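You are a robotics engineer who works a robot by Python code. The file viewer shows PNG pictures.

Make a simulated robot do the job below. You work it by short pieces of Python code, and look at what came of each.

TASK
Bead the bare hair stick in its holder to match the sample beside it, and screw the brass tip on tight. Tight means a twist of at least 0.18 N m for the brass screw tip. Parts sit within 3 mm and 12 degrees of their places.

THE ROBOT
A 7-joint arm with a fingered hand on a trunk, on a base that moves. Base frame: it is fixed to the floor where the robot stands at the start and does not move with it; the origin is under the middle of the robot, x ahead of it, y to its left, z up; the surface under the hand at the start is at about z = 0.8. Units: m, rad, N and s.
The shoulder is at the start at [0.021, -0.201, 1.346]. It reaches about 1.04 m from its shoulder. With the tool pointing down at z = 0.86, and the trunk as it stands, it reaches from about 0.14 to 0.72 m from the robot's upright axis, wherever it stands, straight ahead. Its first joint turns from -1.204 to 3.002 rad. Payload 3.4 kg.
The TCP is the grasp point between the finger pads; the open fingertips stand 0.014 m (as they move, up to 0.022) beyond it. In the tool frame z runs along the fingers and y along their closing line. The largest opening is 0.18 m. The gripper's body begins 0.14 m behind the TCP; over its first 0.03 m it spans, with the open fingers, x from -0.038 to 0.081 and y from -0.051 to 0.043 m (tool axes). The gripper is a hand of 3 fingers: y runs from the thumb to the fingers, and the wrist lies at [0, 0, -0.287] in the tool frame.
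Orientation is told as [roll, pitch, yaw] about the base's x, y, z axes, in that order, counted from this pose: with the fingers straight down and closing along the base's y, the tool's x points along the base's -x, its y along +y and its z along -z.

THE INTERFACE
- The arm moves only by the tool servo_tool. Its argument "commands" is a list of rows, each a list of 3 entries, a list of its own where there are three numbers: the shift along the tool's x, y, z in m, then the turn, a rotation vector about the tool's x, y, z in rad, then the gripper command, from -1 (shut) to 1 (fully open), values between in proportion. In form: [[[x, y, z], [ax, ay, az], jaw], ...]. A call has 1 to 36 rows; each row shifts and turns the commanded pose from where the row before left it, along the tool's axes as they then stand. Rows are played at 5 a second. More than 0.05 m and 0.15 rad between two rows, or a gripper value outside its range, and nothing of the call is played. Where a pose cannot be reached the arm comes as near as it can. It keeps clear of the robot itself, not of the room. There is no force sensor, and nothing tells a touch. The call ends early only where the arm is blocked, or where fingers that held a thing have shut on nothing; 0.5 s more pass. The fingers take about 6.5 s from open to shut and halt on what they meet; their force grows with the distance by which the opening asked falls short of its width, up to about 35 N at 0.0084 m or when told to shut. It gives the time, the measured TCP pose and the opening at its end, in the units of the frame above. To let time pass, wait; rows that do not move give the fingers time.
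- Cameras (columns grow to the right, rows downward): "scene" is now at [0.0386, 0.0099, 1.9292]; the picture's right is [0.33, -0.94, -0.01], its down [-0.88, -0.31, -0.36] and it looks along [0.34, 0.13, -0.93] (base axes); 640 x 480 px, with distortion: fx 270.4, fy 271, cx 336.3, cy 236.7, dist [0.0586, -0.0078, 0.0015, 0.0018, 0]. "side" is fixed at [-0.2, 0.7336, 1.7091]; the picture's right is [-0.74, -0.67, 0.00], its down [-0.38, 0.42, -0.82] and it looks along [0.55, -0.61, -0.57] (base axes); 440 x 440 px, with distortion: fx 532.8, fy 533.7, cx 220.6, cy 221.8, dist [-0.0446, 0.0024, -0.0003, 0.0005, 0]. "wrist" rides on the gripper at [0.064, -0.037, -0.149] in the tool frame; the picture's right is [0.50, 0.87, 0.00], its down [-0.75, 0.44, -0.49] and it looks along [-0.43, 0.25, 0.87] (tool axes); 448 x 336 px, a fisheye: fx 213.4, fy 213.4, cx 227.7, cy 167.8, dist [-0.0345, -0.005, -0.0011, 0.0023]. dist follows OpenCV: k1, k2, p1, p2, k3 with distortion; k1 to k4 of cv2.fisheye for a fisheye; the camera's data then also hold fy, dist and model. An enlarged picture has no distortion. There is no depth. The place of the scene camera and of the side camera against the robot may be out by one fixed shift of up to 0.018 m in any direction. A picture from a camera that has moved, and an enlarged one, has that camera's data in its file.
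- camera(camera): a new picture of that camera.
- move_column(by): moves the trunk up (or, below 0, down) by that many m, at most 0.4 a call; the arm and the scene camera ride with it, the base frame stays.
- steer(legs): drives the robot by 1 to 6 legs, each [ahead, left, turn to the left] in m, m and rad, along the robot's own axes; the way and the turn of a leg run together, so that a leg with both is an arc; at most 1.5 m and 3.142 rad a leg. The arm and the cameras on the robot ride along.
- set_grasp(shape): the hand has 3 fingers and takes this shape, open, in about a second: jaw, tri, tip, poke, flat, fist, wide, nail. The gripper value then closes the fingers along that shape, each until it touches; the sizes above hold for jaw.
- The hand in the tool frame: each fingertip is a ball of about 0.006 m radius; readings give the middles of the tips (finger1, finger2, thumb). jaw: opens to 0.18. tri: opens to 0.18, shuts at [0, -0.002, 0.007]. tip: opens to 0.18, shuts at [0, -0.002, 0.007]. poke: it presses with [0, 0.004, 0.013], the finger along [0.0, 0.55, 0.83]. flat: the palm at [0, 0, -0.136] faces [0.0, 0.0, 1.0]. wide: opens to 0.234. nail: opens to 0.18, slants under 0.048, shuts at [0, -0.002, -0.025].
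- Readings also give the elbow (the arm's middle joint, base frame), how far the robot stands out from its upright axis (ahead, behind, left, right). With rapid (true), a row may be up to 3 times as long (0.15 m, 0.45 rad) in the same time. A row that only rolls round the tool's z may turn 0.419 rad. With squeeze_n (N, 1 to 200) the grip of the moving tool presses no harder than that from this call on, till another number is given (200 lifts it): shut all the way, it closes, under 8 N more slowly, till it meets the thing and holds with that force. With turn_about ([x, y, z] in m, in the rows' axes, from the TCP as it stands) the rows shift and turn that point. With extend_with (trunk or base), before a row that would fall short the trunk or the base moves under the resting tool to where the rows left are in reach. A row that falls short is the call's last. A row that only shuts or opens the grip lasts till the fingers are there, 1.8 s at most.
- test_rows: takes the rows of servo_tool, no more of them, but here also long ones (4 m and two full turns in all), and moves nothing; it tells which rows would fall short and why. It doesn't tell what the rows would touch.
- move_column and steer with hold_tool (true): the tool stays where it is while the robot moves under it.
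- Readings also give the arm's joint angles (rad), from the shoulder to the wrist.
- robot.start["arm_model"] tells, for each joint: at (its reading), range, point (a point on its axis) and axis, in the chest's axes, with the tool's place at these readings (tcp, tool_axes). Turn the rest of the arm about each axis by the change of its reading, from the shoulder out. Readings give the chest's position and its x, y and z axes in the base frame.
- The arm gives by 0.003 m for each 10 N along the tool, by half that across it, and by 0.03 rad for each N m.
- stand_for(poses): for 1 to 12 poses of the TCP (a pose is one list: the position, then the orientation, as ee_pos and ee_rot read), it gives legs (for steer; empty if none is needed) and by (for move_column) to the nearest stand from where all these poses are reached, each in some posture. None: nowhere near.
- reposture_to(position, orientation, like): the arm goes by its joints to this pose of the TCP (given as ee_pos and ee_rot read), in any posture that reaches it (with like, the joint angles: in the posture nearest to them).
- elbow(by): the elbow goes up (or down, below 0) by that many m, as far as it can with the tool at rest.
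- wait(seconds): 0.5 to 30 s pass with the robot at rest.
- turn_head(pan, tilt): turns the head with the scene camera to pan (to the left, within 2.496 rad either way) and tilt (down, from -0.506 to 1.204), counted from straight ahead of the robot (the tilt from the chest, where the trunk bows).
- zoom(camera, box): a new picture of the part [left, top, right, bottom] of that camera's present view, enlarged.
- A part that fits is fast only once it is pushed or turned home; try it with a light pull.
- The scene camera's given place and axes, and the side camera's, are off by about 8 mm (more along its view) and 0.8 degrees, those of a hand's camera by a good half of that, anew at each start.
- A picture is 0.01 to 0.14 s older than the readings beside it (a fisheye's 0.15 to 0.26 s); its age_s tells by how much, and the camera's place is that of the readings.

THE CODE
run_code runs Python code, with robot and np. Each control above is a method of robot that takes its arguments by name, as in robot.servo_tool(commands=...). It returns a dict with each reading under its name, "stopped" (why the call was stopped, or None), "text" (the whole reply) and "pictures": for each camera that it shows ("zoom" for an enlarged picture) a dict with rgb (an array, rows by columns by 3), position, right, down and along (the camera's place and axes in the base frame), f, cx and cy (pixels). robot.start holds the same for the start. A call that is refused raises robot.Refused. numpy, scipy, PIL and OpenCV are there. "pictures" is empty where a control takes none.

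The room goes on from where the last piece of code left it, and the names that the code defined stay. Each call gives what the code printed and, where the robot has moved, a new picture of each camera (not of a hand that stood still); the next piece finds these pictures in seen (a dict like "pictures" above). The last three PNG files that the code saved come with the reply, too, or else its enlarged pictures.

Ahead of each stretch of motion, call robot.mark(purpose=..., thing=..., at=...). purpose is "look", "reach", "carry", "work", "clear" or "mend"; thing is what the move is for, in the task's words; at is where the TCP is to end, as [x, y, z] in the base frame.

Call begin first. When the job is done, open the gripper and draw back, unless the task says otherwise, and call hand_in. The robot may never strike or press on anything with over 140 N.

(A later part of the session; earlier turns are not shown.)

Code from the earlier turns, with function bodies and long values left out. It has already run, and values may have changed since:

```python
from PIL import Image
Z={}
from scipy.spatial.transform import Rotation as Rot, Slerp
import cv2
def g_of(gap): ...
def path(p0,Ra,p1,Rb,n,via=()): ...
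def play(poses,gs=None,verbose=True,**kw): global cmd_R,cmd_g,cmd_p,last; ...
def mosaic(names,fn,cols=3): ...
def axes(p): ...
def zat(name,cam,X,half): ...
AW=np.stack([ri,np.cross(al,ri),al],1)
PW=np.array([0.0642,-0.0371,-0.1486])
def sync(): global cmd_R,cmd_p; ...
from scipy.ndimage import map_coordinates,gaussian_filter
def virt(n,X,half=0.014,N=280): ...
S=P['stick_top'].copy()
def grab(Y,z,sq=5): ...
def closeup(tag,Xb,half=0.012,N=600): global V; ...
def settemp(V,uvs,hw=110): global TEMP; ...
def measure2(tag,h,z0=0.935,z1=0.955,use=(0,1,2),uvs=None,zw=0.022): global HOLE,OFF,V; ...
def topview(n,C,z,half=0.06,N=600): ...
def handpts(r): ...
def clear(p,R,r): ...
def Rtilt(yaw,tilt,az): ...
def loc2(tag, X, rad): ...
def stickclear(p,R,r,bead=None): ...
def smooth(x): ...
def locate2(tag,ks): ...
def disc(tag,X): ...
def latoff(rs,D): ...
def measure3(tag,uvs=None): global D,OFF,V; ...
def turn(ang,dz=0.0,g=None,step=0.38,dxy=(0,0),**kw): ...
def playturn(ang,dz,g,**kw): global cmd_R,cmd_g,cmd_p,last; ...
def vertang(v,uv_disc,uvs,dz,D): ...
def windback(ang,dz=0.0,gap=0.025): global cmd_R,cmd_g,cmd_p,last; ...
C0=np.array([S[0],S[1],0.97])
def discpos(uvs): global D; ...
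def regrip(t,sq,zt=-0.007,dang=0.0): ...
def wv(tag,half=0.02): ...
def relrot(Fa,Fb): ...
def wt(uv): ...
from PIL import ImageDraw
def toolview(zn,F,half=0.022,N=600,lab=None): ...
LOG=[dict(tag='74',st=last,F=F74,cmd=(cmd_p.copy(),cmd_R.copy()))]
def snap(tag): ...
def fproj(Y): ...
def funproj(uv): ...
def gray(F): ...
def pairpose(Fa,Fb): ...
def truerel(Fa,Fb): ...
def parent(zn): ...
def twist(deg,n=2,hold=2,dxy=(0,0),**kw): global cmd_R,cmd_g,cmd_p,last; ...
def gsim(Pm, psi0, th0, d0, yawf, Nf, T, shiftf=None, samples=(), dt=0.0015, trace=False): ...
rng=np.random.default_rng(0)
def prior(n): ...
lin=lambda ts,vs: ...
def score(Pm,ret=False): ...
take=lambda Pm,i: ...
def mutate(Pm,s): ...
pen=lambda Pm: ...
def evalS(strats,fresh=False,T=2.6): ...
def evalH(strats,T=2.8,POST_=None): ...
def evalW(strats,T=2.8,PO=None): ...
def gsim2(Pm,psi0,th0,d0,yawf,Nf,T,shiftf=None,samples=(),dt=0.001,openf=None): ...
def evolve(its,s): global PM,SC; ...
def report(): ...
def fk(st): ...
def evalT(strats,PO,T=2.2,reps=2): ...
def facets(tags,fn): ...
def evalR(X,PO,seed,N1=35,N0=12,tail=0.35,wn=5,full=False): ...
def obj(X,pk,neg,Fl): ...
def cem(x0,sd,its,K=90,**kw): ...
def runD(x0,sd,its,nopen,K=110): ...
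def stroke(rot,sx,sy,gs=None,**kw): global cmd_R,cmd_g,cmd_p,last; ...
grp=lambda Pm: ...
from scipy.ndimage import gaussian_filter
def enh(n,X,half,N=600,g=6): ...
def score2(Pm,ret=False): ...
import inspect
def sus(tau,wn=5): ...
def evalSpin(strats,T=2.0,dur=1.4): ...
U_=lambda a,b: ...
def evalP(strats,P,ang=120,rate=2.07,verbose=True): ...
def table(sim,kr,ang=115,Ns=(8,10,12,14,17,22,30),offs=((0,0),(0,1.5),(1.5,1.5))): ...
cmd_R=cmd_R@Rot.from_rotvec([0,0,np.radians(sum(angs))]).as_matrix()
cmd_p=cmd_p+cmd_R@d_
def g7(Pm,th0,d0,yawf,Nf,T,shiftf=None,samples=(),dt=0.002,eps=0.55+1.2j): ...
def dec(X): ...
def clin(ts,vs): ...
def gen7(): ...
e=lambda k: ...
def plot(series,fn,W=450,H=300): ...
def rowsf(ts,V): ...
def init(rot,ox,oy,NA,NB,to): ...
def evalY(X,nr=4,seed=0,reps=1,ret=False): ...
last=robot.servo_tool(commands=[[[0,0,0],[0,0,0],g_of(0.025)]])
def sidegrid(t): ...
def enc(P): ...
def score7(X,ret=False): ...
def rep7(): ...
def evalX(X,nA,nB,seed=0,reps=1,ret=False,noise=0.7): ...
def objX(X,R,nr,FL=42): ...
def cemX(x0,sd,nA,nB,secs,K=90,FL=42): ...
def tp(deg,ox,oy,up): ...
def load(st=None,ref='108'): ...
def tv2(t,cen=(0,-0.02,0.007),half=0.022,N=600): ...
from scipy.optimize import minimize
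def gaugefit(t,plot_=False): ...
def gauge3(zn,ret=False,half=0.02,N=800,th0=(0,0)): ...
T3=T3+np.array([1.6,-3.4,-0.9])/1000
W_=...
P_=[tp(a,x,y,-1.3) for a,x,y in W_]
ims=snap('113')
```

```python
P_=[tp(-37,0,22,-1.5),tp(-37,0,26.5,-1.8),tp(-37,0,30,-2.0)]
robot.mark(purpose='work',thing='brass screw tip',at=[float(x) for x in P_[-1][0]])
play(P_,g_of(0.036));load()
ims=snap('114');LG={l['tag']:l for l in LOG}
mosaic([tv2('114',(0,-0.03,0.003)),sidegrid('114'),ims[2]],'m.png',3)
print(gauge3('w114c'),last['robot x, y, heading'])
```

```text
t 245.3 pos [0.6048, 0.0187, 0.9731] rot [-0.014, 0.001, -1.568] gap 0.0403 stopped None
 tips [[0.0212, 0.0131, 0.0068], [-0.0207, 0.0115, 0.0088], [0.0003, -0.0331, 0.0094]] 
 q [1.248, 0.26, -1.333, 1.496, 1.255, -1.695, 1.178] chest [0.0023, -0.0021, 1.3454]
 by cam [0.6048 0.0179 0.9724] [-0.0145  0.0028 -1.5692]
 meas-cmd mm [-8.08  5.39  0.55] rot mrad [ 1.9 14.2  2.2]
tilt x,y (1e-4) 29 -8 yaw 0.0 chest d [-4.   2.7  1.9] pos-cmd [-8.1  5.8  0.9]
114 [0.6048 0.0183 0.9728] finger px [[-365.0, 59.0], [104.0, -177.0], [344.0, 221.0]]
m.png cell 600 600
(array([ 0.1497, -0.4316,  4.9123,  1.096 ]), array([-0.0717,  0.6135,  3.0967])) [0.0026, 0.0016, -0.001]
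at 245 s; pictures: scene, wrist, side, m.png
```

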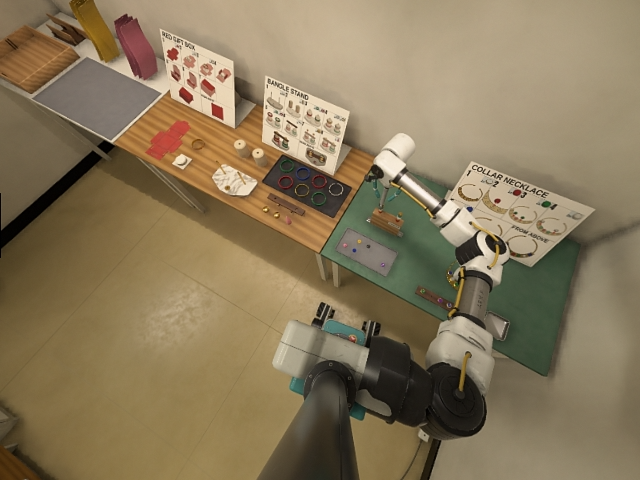

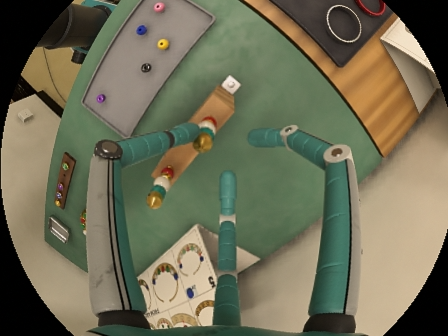

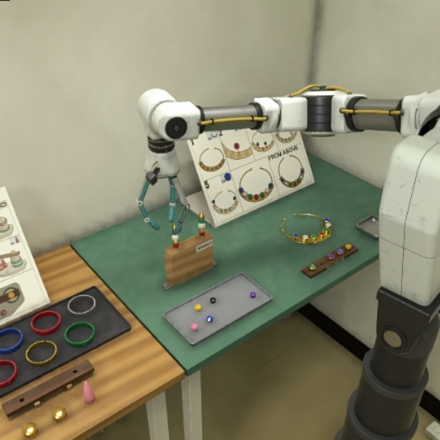

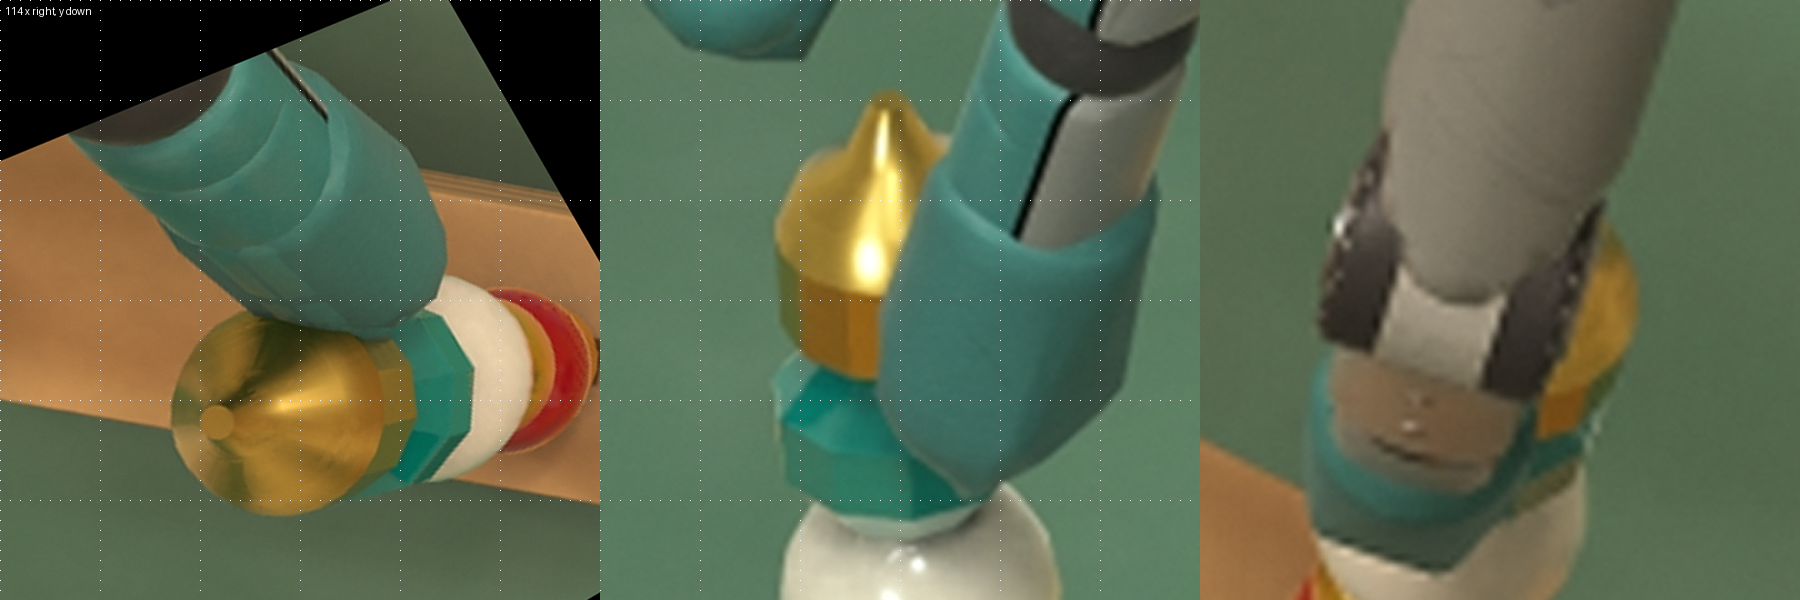

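```python
W_=[(-0.5,36,-1.7),(-0.8,42,-1.3),(0,46,-1.0),(2.5,48,-0.9),(5,49,-0.9),(7.5,49,-0.9),(10,49,-0.9),(12,49,-0.9)]
P_=[tp(-37,*w) for w in W_]
robot.mark(purpose='work',thing='brass screw tip',at=[float(x) for x in P_[-1][0]])
play(P_,g_of(0.036));load()
ims=snap('115');LG={l['tag']:l for l in LOG}
q,b,im=gauge3('w115c',True);q2,b2=gauge3('scene115c')
print('wrist',q,b,q[2]-b[2],'scene',q2,b2,q2[2]-b2[2],last['robot x, y, heading']);gaugefit('115c')
mosaic([im.resize((600,600)),sidegrid('115'),ims[2]],'m.png',3)
```

```text
t 248.1 pos [0.6304, 0.0255, 0.974] rot [-0.002, 0.0, -1.575] gap 0.036 stopped None
 tips [[0.0212, 0.0131, 0.0068], [-0.0207, 0.0115, 0.0088], [0.0001, -0.0241, 0.0069]] 
 q [1.265, 0.209, -1.333, 1.393, 1.237, -1.679, 1.134] chest [0.0063, -0.0019, 1.3432]
 by cam [0.6305 0.0256 0.9729] [-0.0017 -0.0002 -1.5751]
 meas-cmd mm [-1.47  0.66  0.17] rot mrad [-0.1  1.9 -4.2]
tilt x,y (1e-4) -2 -1 yaw 0.0 chest d [ 0.   2.9 -0.3] pos-cmd [-1.5  0.6  0.7]
wrist [-0.8232  3.9902  6.2574 -3.4491] [-0.0366  0.9681  6.7678] -0.510388659107913 scene [ 0.0312 -0.1994  4.7292  1.5233] [0.1843 0.518  2.8767] 1.852585590479019 [0.0027, 0.0016, -0.001]
115c [272.62 126.02   6.59   8.08] [273.5  342.43   6.98   8.43] tip-teal -0.39
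115 [0.6304 0.0256 0.9735] finger px [[-365.0, 57.0], [106.0, -180.0], [249.0, 142.0]]
m.png cell 600 600
at 248 s; pictures: scene, wrist, side, m.png
```

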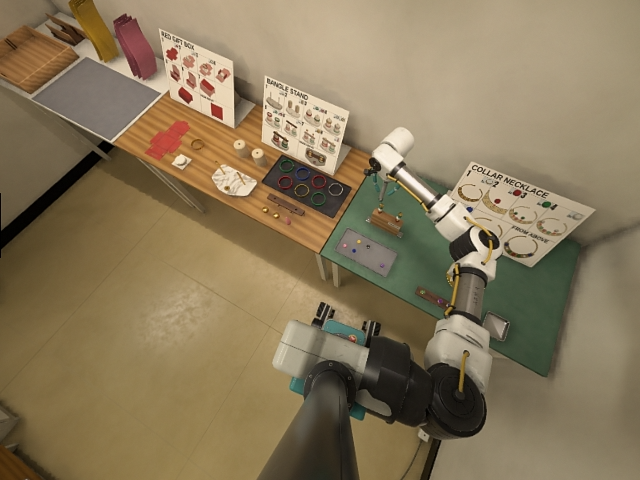

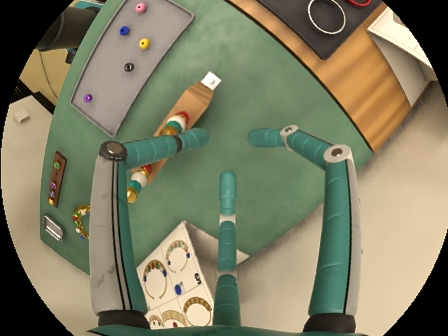

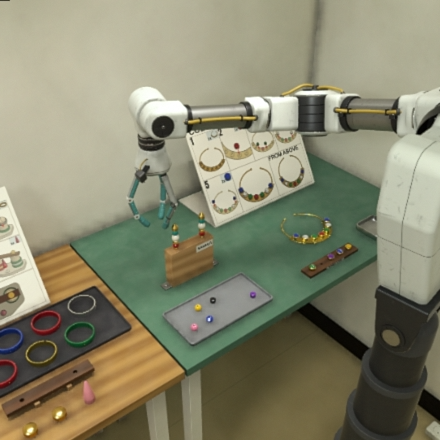

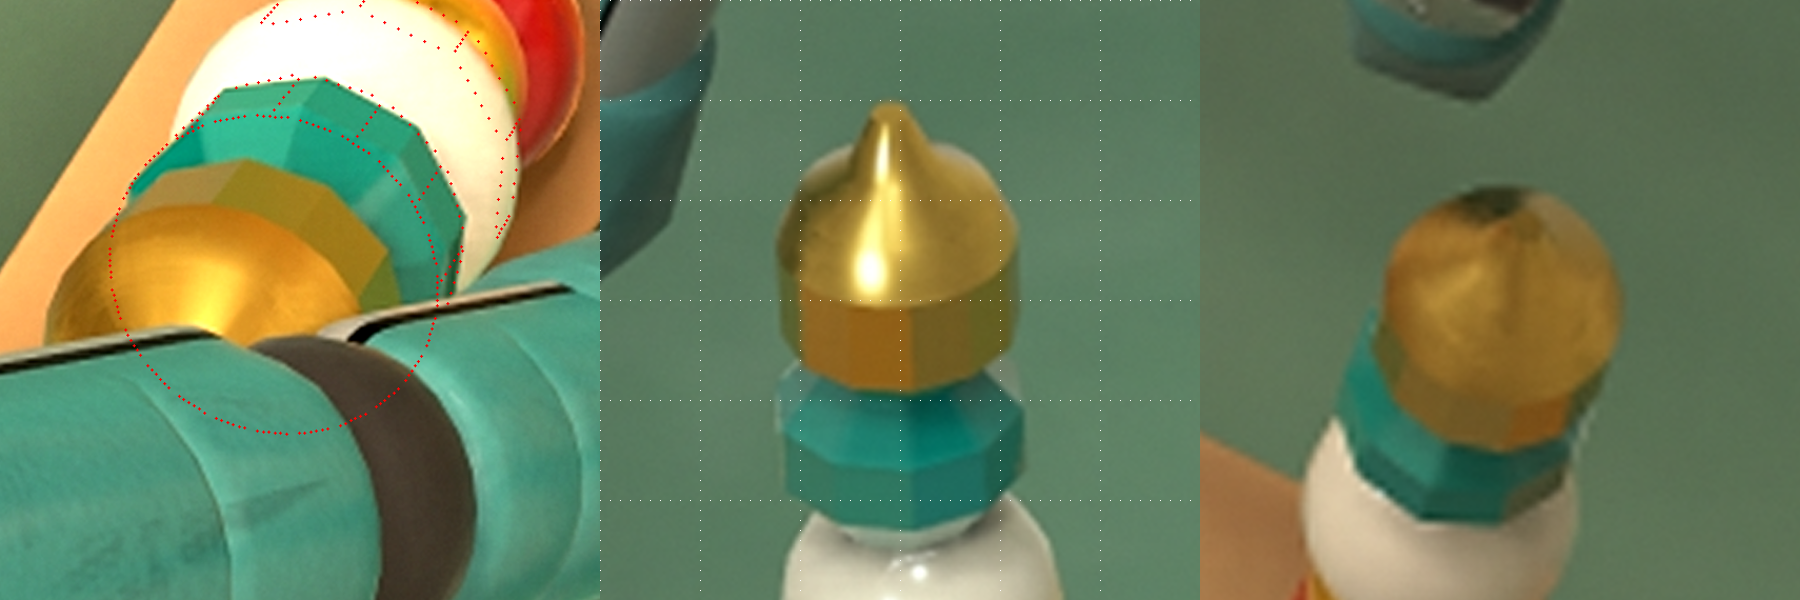

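```python
src_=inspect.getsource(gauge3).replace('def gauge3(','def gauge4(').replace('np.arange(-4,4.1,0.5)','np.arange(-2,2.1,0.25)').replace('np.arange(-4.5,4.1,0.5)','np.arange(-2.5,2.1,0.25)').replace('(8,16)','(0,5,10)').replace('(4,8,12,16)','(0,4,8)')
exec(src_)
ims=[]
for k in range(3):
    closeup('115r%d'%k,C0+rng.normal(0,0.001,3),0.02);q,b,im=gauge4('w115r%d'%k,True);q2,b2,im2=gauge4('scene115r%d'%k,True);im3=gaugefit('115r%d'%k)
    print('wrist %.1f %.1f %.1f'%(q[2],b[2],q[2]-b[2]),np.round(b[:2],2),'scene %.1f %.1f %.1f'%(q2[2],b2[2],q2[2]-b2[2]))
for k in range(3):
    q,b=gauge4('w112r%d'%k);q2,b2=gauge4('scene112r%d'%k);print('112 wrist %.1f %.1f %.1f'%(q[2],b[2],q[2]-b[2]),np.round(b[:2],2),'scene %.1f %.1f %.1f'%(q2[2],b2[2],q2[2]-b2[2]))
mosaic([im,im2,im3.resize(im.size)],'f.png',3)
```

```text
115r0 [272.88 126.06   6.78   8.1 ] [275.   342.89   6.44   8.47] tip-teal 0.34
wrist 5.0 4.1 0.9 [0.12 0.42] scene 4.8 3.3 1.5
115r1 [272.94 126.87   6.19   8.05] [273.5  341.93   7.13   8.48] tip-teal -0.94
wrist 4.0 4.4 -0.4 [0.18 0.44] scene 4.0 2.5 1.4
115r2 [272.06 126.26   7.01   8.07] [275.34 342.04   6.29   8.51] tip-teal 0.72
wrist 4.0 4.3 -0.4 [0.18 0.44] scene 4.3 2.5 1.8
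112 wrist 12.2 4.5 7.8 [0.13 0.46] scene 5.7 4.3 1.4
112 wrist 11.9 4.4 7.5 [0.11 0.47] scene 5.3 4.1 1.2
112 wrist 11.7 4.3 7.4 [0.12 0.46] scene 5.4 4.6 0.8
f.png cell 570 570
at 248 s; pictures: f.png
```

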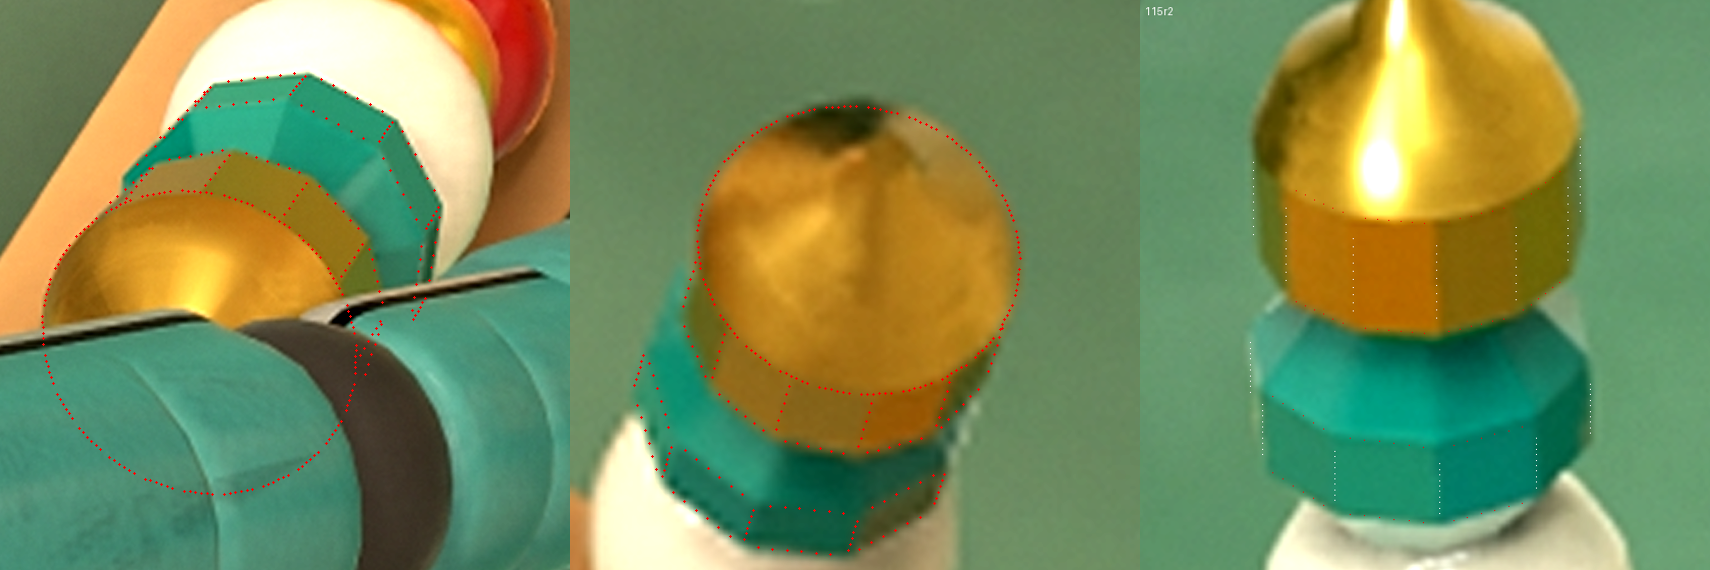

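```python
def tv3(t,ang,half=0.02,N=600,rc=0.025,z=0.0):
    F=LG[t]['F'];c=Z['w'+t];A=axes(F);R=Rot.from_matrix(A@AW.T).as_matrix()
    uu,vv=np.meshgrid(np.arange(N),np.arange(N));w=(rc+(uu-N/2)/N*2*half+1j*(vv-N/2)/N*2*half)*np.exp(1j*np.radians(ang))
    dirs=(np.stack([w.real,w.imag,uu*0+z],-1)-PW)@R.T;zz_=dirs@np.array(c['along']);mx=c['cx']+c['f']*(dirs@np.array(c['right']))/zz_;my=c['cy']+c['f']*(dirs@np.array(c['down']))/zz_
    return cv2.remap(np.asarray(c['rgb']).astype('uint8'),mx.astype('float32'),my.astype('float32'),cv2.INTER_CUBIC)
ims=[]
tg_=['78','89','90','98','105','106']
for t in tg_:
    for a in (30,150,270):
        im=Image.fromarray(np.clip(tv3(t,a,rc=0.02)[120:480]*1.5,0,255).astype('uint8'));d=ImageDraw.Draw(im);d.text((5,5),t+' '+str(a),fill=(255,255,255))
        for k in range(0,600,100):
            for j in range(0,360,8): d.point([(k,j)],fill=(255,255,255))
        ims.append(im)
W=Image.new('RGB',(1800,360*len(tg_)))
for i,im in enumerate(ims): W.paste(im,(i%3*600,i//3*360))
W.crop((0,0,1800,1080)).save('a.png');W.crop((0,1080,1800,2160)).save('b.png')
```

```text
at 248 s; pictures: a.png, b.png
```

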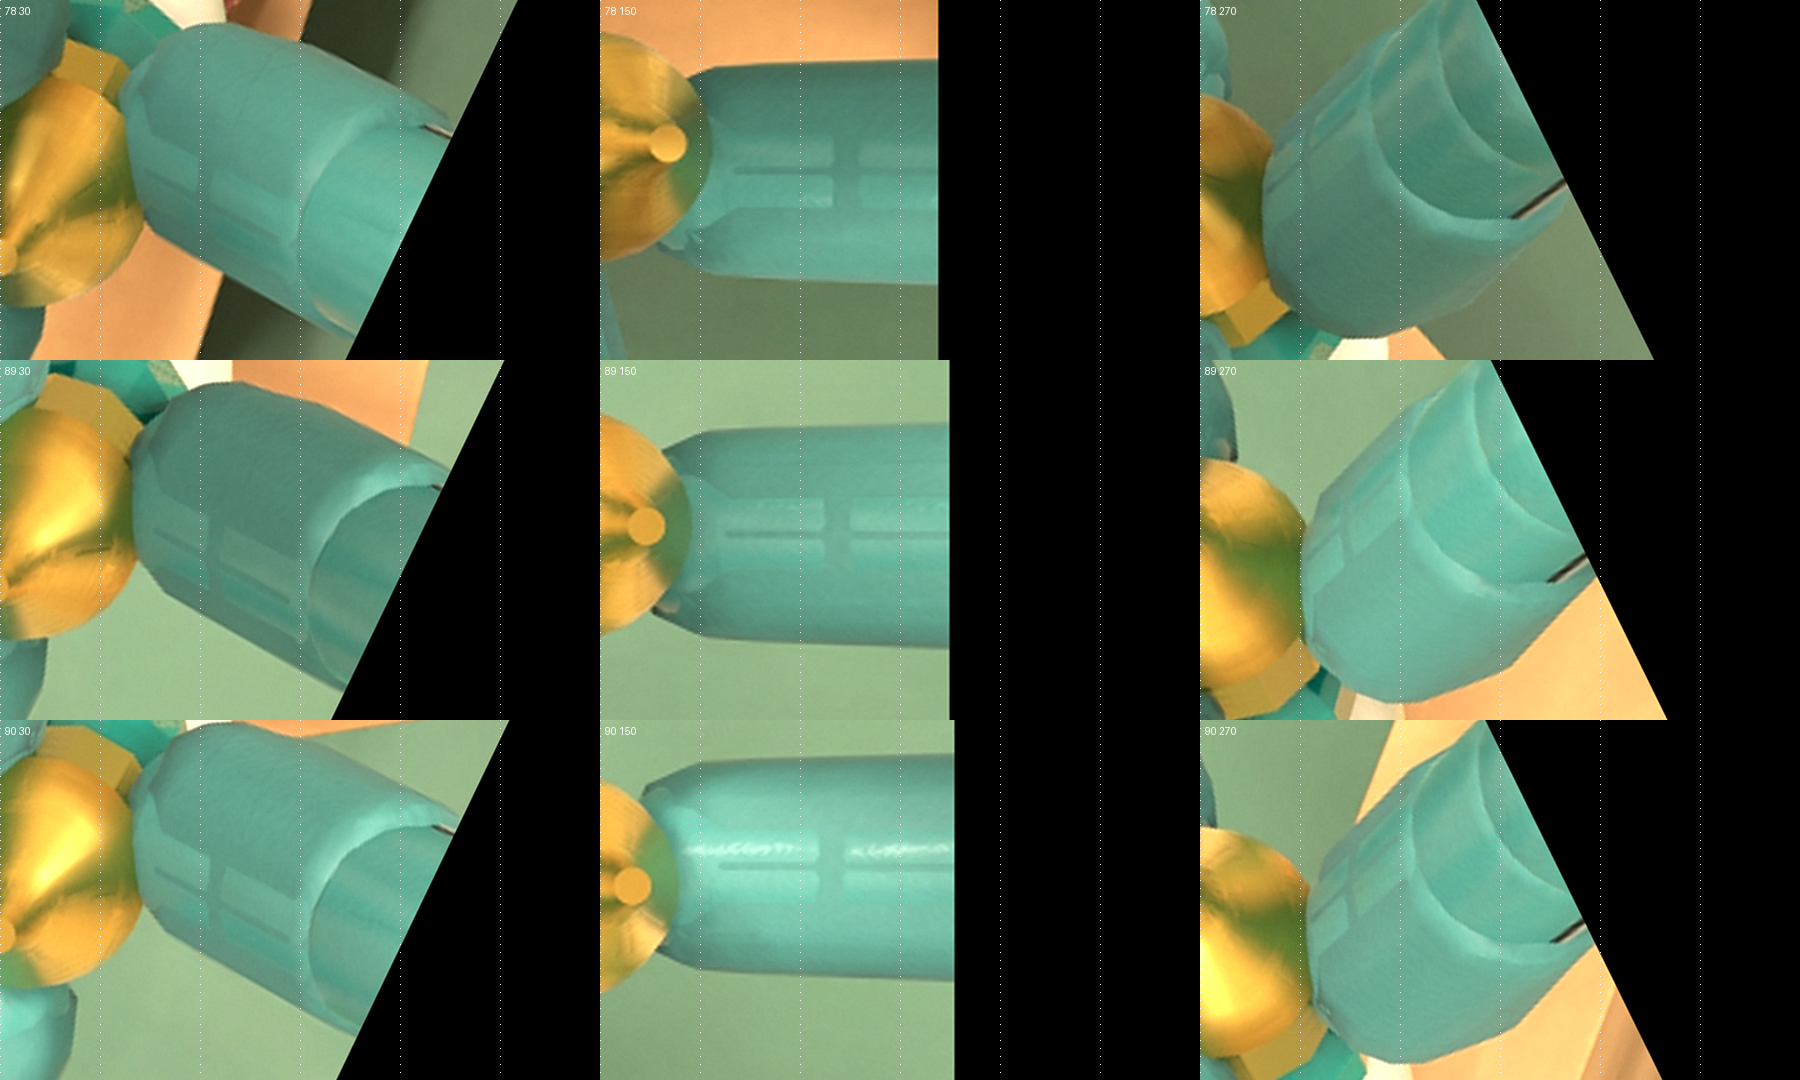

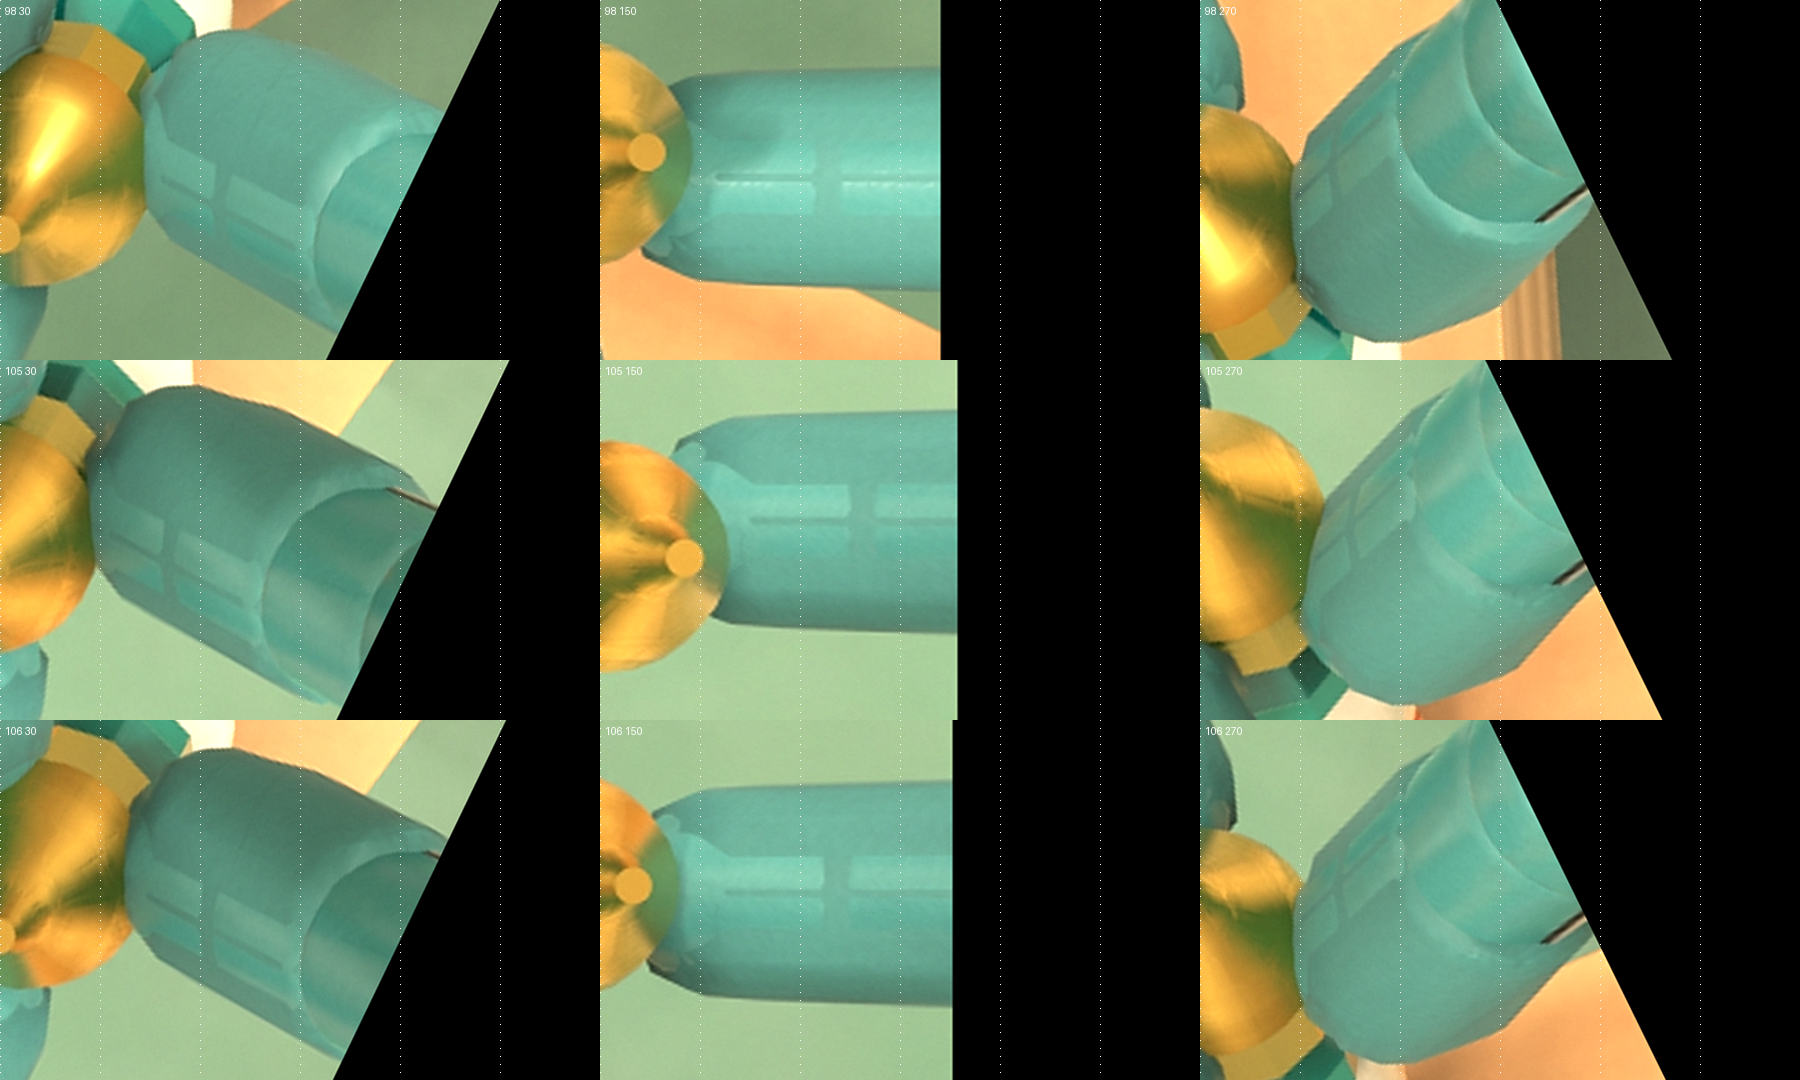

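```python
W_=[(17,46,-0.5),(20,38,0),(20,26,0.3),(17.5,15,0.5),(12,8,0.5),(6,5,0.5),(1.5,5.5,0.5),(-0.4,9,0.5),(-0.8,14,0.5),(-0.8,18,0.6),(-1,22,0.8),(-1.2,26.5,1.0),(-1.3,30,1.1)]
P_=[tp(-37,*w) for w in W_]
robot.mark(purpose='mend',thing='brass screw tip',at=[float(x) for x in P_[-1][0]])
play(P_,g_of(0.036));load()
ims=snap('116');LG={l['tag']:l for l in LOG}
mosaic([tv2('114',(0,-0.03,0.003)),sidegrid('114'),tv2('116',(0,-0.03,0.0058)),sidegrid('116')],'m.png',2)
q,b=gauge4('w116c');print(q,b,q[2]-b[2])
```

```text
t 251.2 pos [0.6057, 0.0132, 0.9749] rot [-0.01, 0.0, -1.57] gap 0.0413 stopped None
 tips [[0.0212, 0.0131, 0.0068], [-0.0207, 0.0115, 0.0088], [-0.0001, -0.0342, 0.009]] 
 q [1.25, 0.269, -1.332, 1.504, 1.253, -1.7, 1.178] chest [0.0022, -0.0054, 1.3456]
 by cam [0.6059 0.0117 0.9738] [-0.0125 -0.0006 -1.5693]
 meas-cmd mm [-7.08  0.83 -0.96] rot mrad [-0.3 11.2  1.1]
tilt x,y (1e-4) 21 6 yaw 0.0 chest d [-4.1 -0.6  2.1] pos-cmd [-7.2  1.6 -0.4]
114 [0.6048 0.0183 0.9728] finger px [[-365.0, 59.0], [104.0, -177.0], [344.0, 221.0]]
116 [0.6058 0.0124 0.9743] finger px [[-365.0, 59.0], [105.0, -178.0], [359.0, 221.0]]
m.png cell 600 600
[-0.4714  1.402   5.2293  0.6632] [-0.0455  0.3796  4.5494] 0.6799062750175464
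at 251 s; pictures: scene, wrist, side, m.png
```

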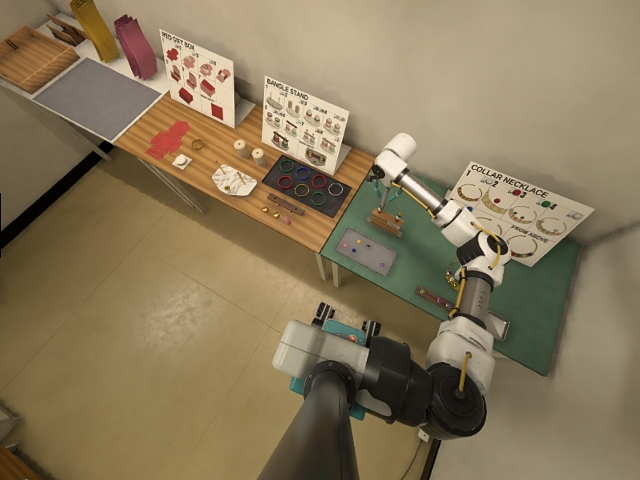

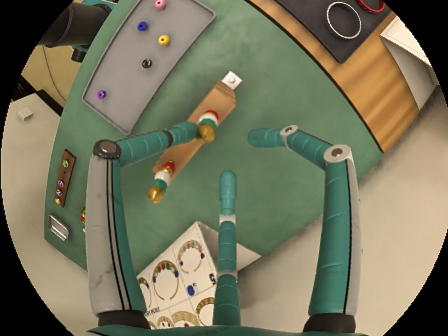

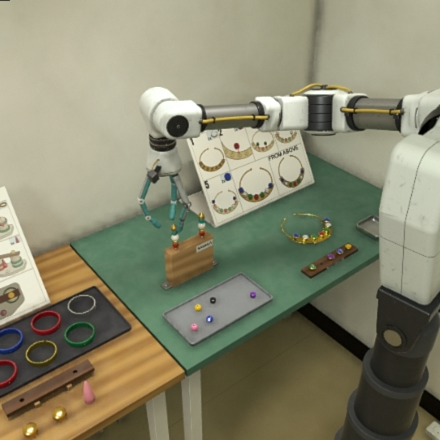

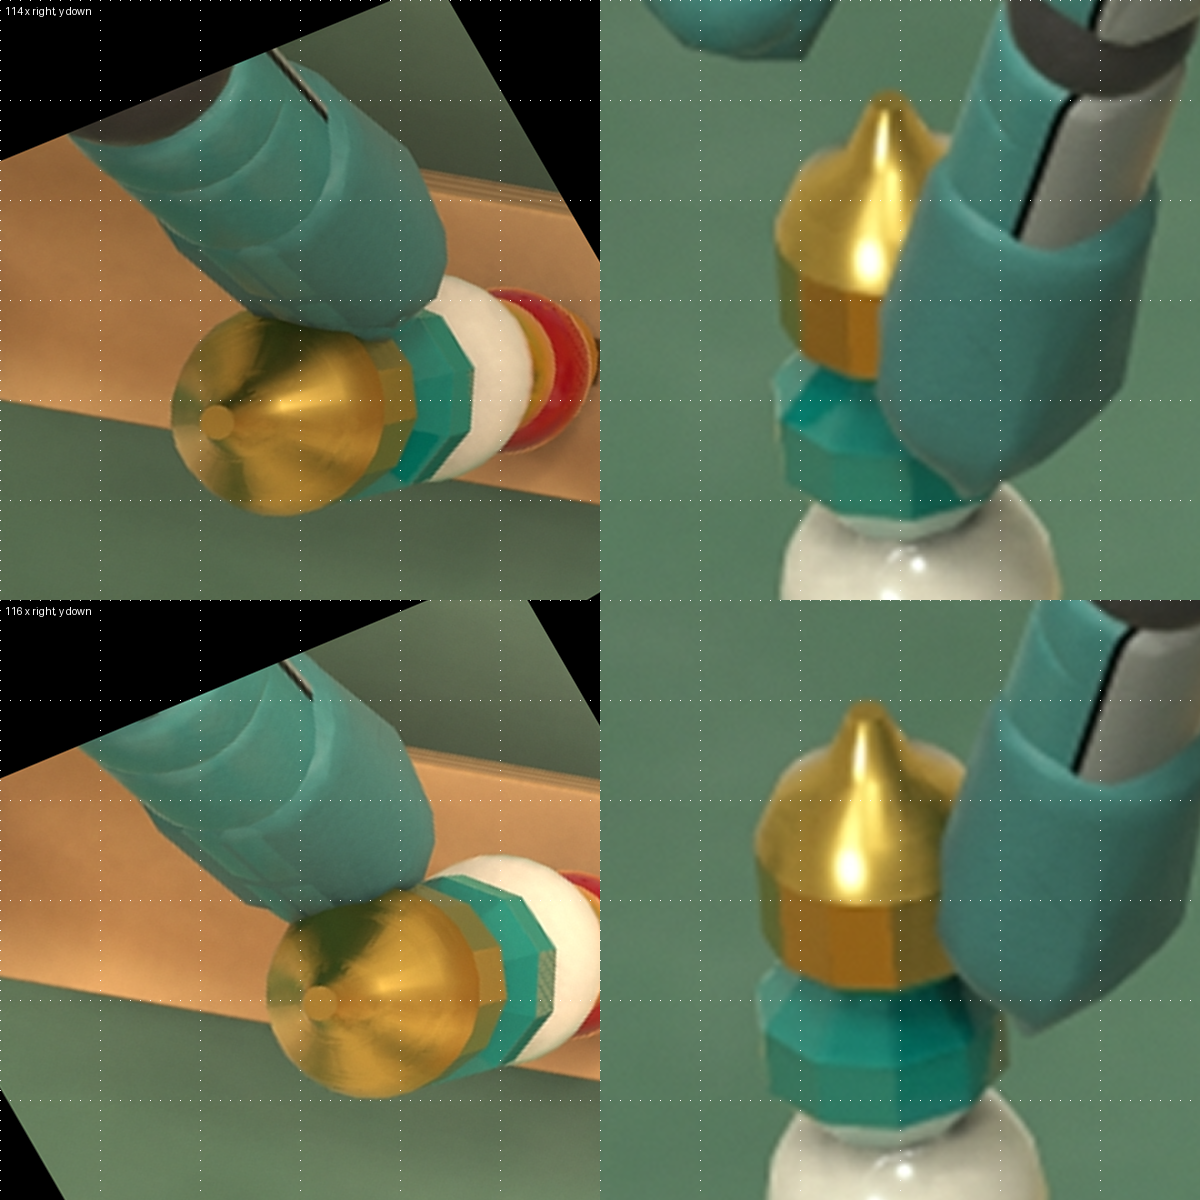

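```python
W_=[(2,33,1.4),(5,37,1.8),(7.5,41,2.1),(10,44,2.3),(12.5,45,2.3),(15,45,2.3),(17,45,2.2),(19,45,2.2)]
P_=[tp(-37,*w) for w in W_]
robot.mark(purpose='work',thing='brass screw tip',at=[float(x) for x in P_[-1][0]])
play(P_,g_of(0.036));load()
ims=snap('117');LG={l['tag']:l for l in LOG}
mosaic([tv2('117',(0,-0.035,0.006)),sidegrid('117'),ims[2]],'m.png',3)
for k in range(3):
    closeup('117r%d'%k,C0+rng.normal(0,0.001,3),0.02);q,b,im=gauge4('w117r%d'%k,True);q2,b2,im2=gauge4('scene117r%d'%k,True);im3=gaugefit('117r%d'%k)
    print('wrist %.1f %.1f %.1f'%(q[2],b[2],q[2]-b[2]),np.round(b[:2],2),'scene %.1f %.1f %.1f'%(q2[2],b2[2],q2[2]-b2[2]))
mosaic([im,im2,im3.resize(im.size)],'f.png',3)
```

```text
t 253.3 pos [0.6283, 0.0321, 0.9761] rot [-0.002, 0.0, -1.575] gap 0.0358 stopped None
 tips [[0.0212, 0.0131, 0.0068], [-0.0207, 0.0115, 0.0088], [0.0, -0.024, 0.0065]] 
 q [1.269, 0.201, -1.335, 1.396, 1.241, -1.682, 1.147] chest [0.0057, -0.002, 1.3454]
 by cam [0.6269 0.0299 0.976 ] [-0.0024 -0.0012 -1.576 ]
 meas-cmd mm [-0.3  -0.89 -0.35] rot mrad [-0.6  2.2 -4.7]
tilt x,y (1e-4) -1 -4 yaw 0.0 chest d [-0.6  2.8  1.9] pos-cmd [ 0.4  0.2 -0.3]
117 [0.6276 0.031  0.976 ] finger px [[-365.0, 57.0], [106.0, -180.0], [248.0, 136.0]]
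m.png cell 600 600
117r0 [275.   124.89   6.73   8.11] [278.19 341.22   6.34   8.52] tip-teal 0.39
wrist 4.4 5.0 -0.7 [0.18 0.43] scene 4.2 3.5 0.7
117r1 [274.94 125.85   6.19   8.05] [276.74 340.73   6.82   8.52] tip-teal -0.64
wrist 5.1 3.8 1.3 [0.08 0.37] scene 4.6 3.5 1.1
117r2 [274.34 125.25   6.77   8.07] [278.5  341.24   5.9    8.51] tip-teal 0.87
wrist 5.4 3.8 1.6 [0.04 0.34] scene 4.9 3.7 1.3
f.png cell 570 570
at 253 s; pictures: scene, wrist, side, m.png, f.png
```

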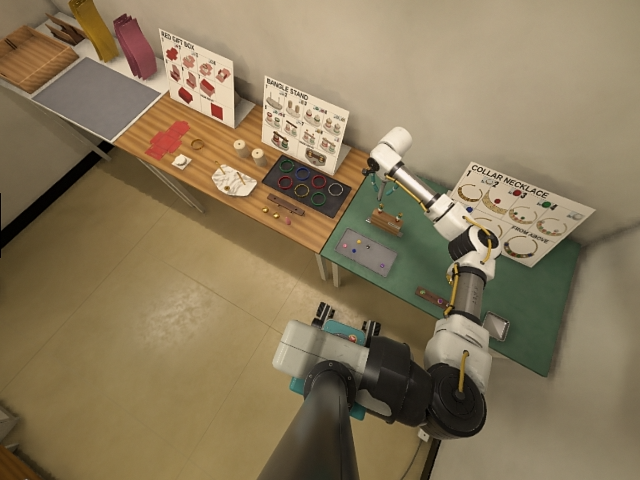

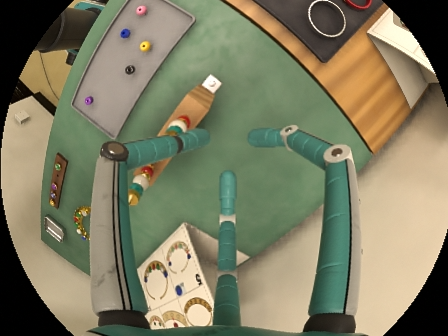

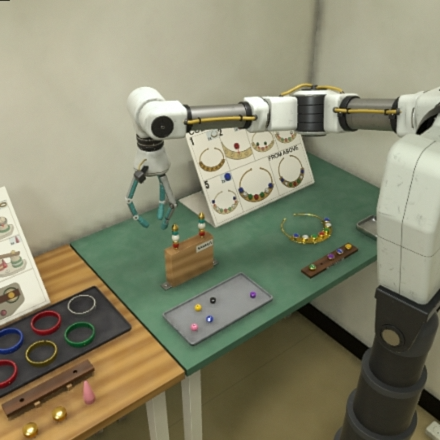

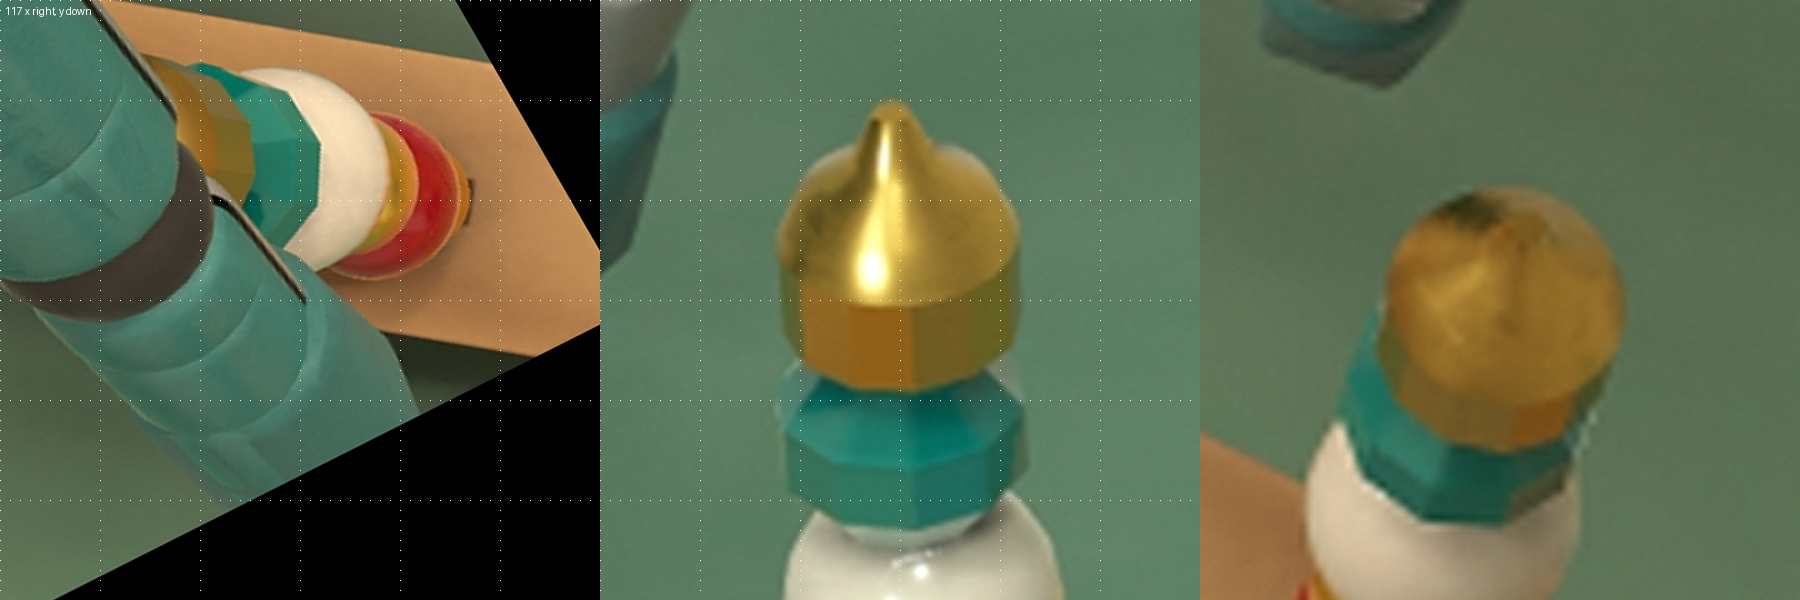

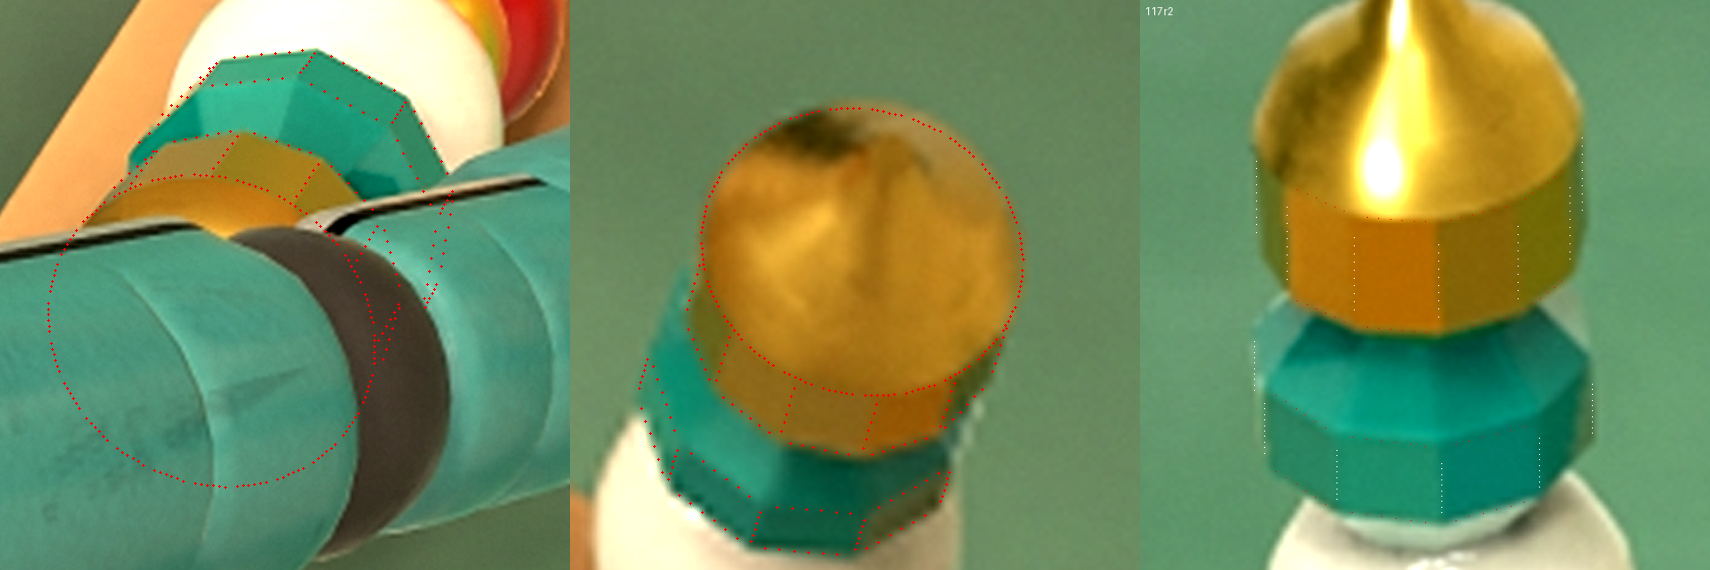

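```python
sync()
pE=np.array([0.49,-0.04,1.12])
robot.mark(purpose='clear',thing='hair stick',at=[float(x) for x in pE])
P_=path(cmd_p,cmd_R,pE,cmd_R,14,via=[cmd_p+[0.005,0.003,0.07],cmd_p+[-0.01,0,0.14]])
print(np.round([p for p,_ in P_],3))
play(P_,[g_of(0.036)]*3+[g_of(0.1)]*11)
ims=[]
for nm,X in [('mine',np.array([S[0],S[1],0.94])),('samp',np.array([0.569,-0.064,0.941]))]:
    zat('fin'+nm,'side',X,32);im=Image.fromarray(virt('fin'+nm,X,0.05,700)['rgb']);d=ImageDraw.Draw(im);d.text((5,5),nm,fill=(255,255,255))
    for k in range(0,700,50):
        for j in range(0,700,10): d.point([(j,k)],fill=(255,255,255))
    ims.append(im)
mosaic(ims,'m.png',2)
z=robot.zoom(camera='side',box=[120,170,300,350]);Image.fromarray(np.asarray(z['pictures']['zoom']['rgb']).astype('uint8')).resize((900,900)).save('o.png')
```

```text
[[ 0.628  0.031  0.979]
 [ 0.628  0.031  0.986]
 [ 0.628  0.032  0.999]
 [ 0.628  0.032  1.015]
 [ 0.625  0.031  1.034]
 [ 0.619  0.028  1.054]
 [ 0.609  0.023  1.073]
 [ 0.593  0.016  1.089]
 [ 0.573  0.005  1.102]
 [ 0.551 -0.007  1.111]
 [ 0.528 -0.019  1.116]
 [ 0.508 -0.03   1.119]
 [ 0.495 -0.037  1.12 ]
 [ 0.49  -0.04   1.12 ]]
t 256.4 pos [0.4913, -0.0397, 1.1201] rot [-0.001, 0.0, -1.575] gap 0.1001 stopped None
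 tips [[0.0493, 0.0278, 0.0064], [-0.0494, 0.0286, 0.0075], [0.0, -0.0558, 0.0069]] 
 q [1.545, 0.552, -1.356, 2.053, 1.637, -1.761, 1.51] chest [0.0056, -0.0042, 1.3447]
 by cam [ 0.4905 -0.0388  1.1208] [ 0.0019  0.0013 -1.5754]
 meas-cmd mm [0.89 0.76 0.44] rot mrad [ 1.3 -2.6  0.3]
m.png cell 700 700
at 256 s; pictures: scene, wrist, side, m.png, o.png
```

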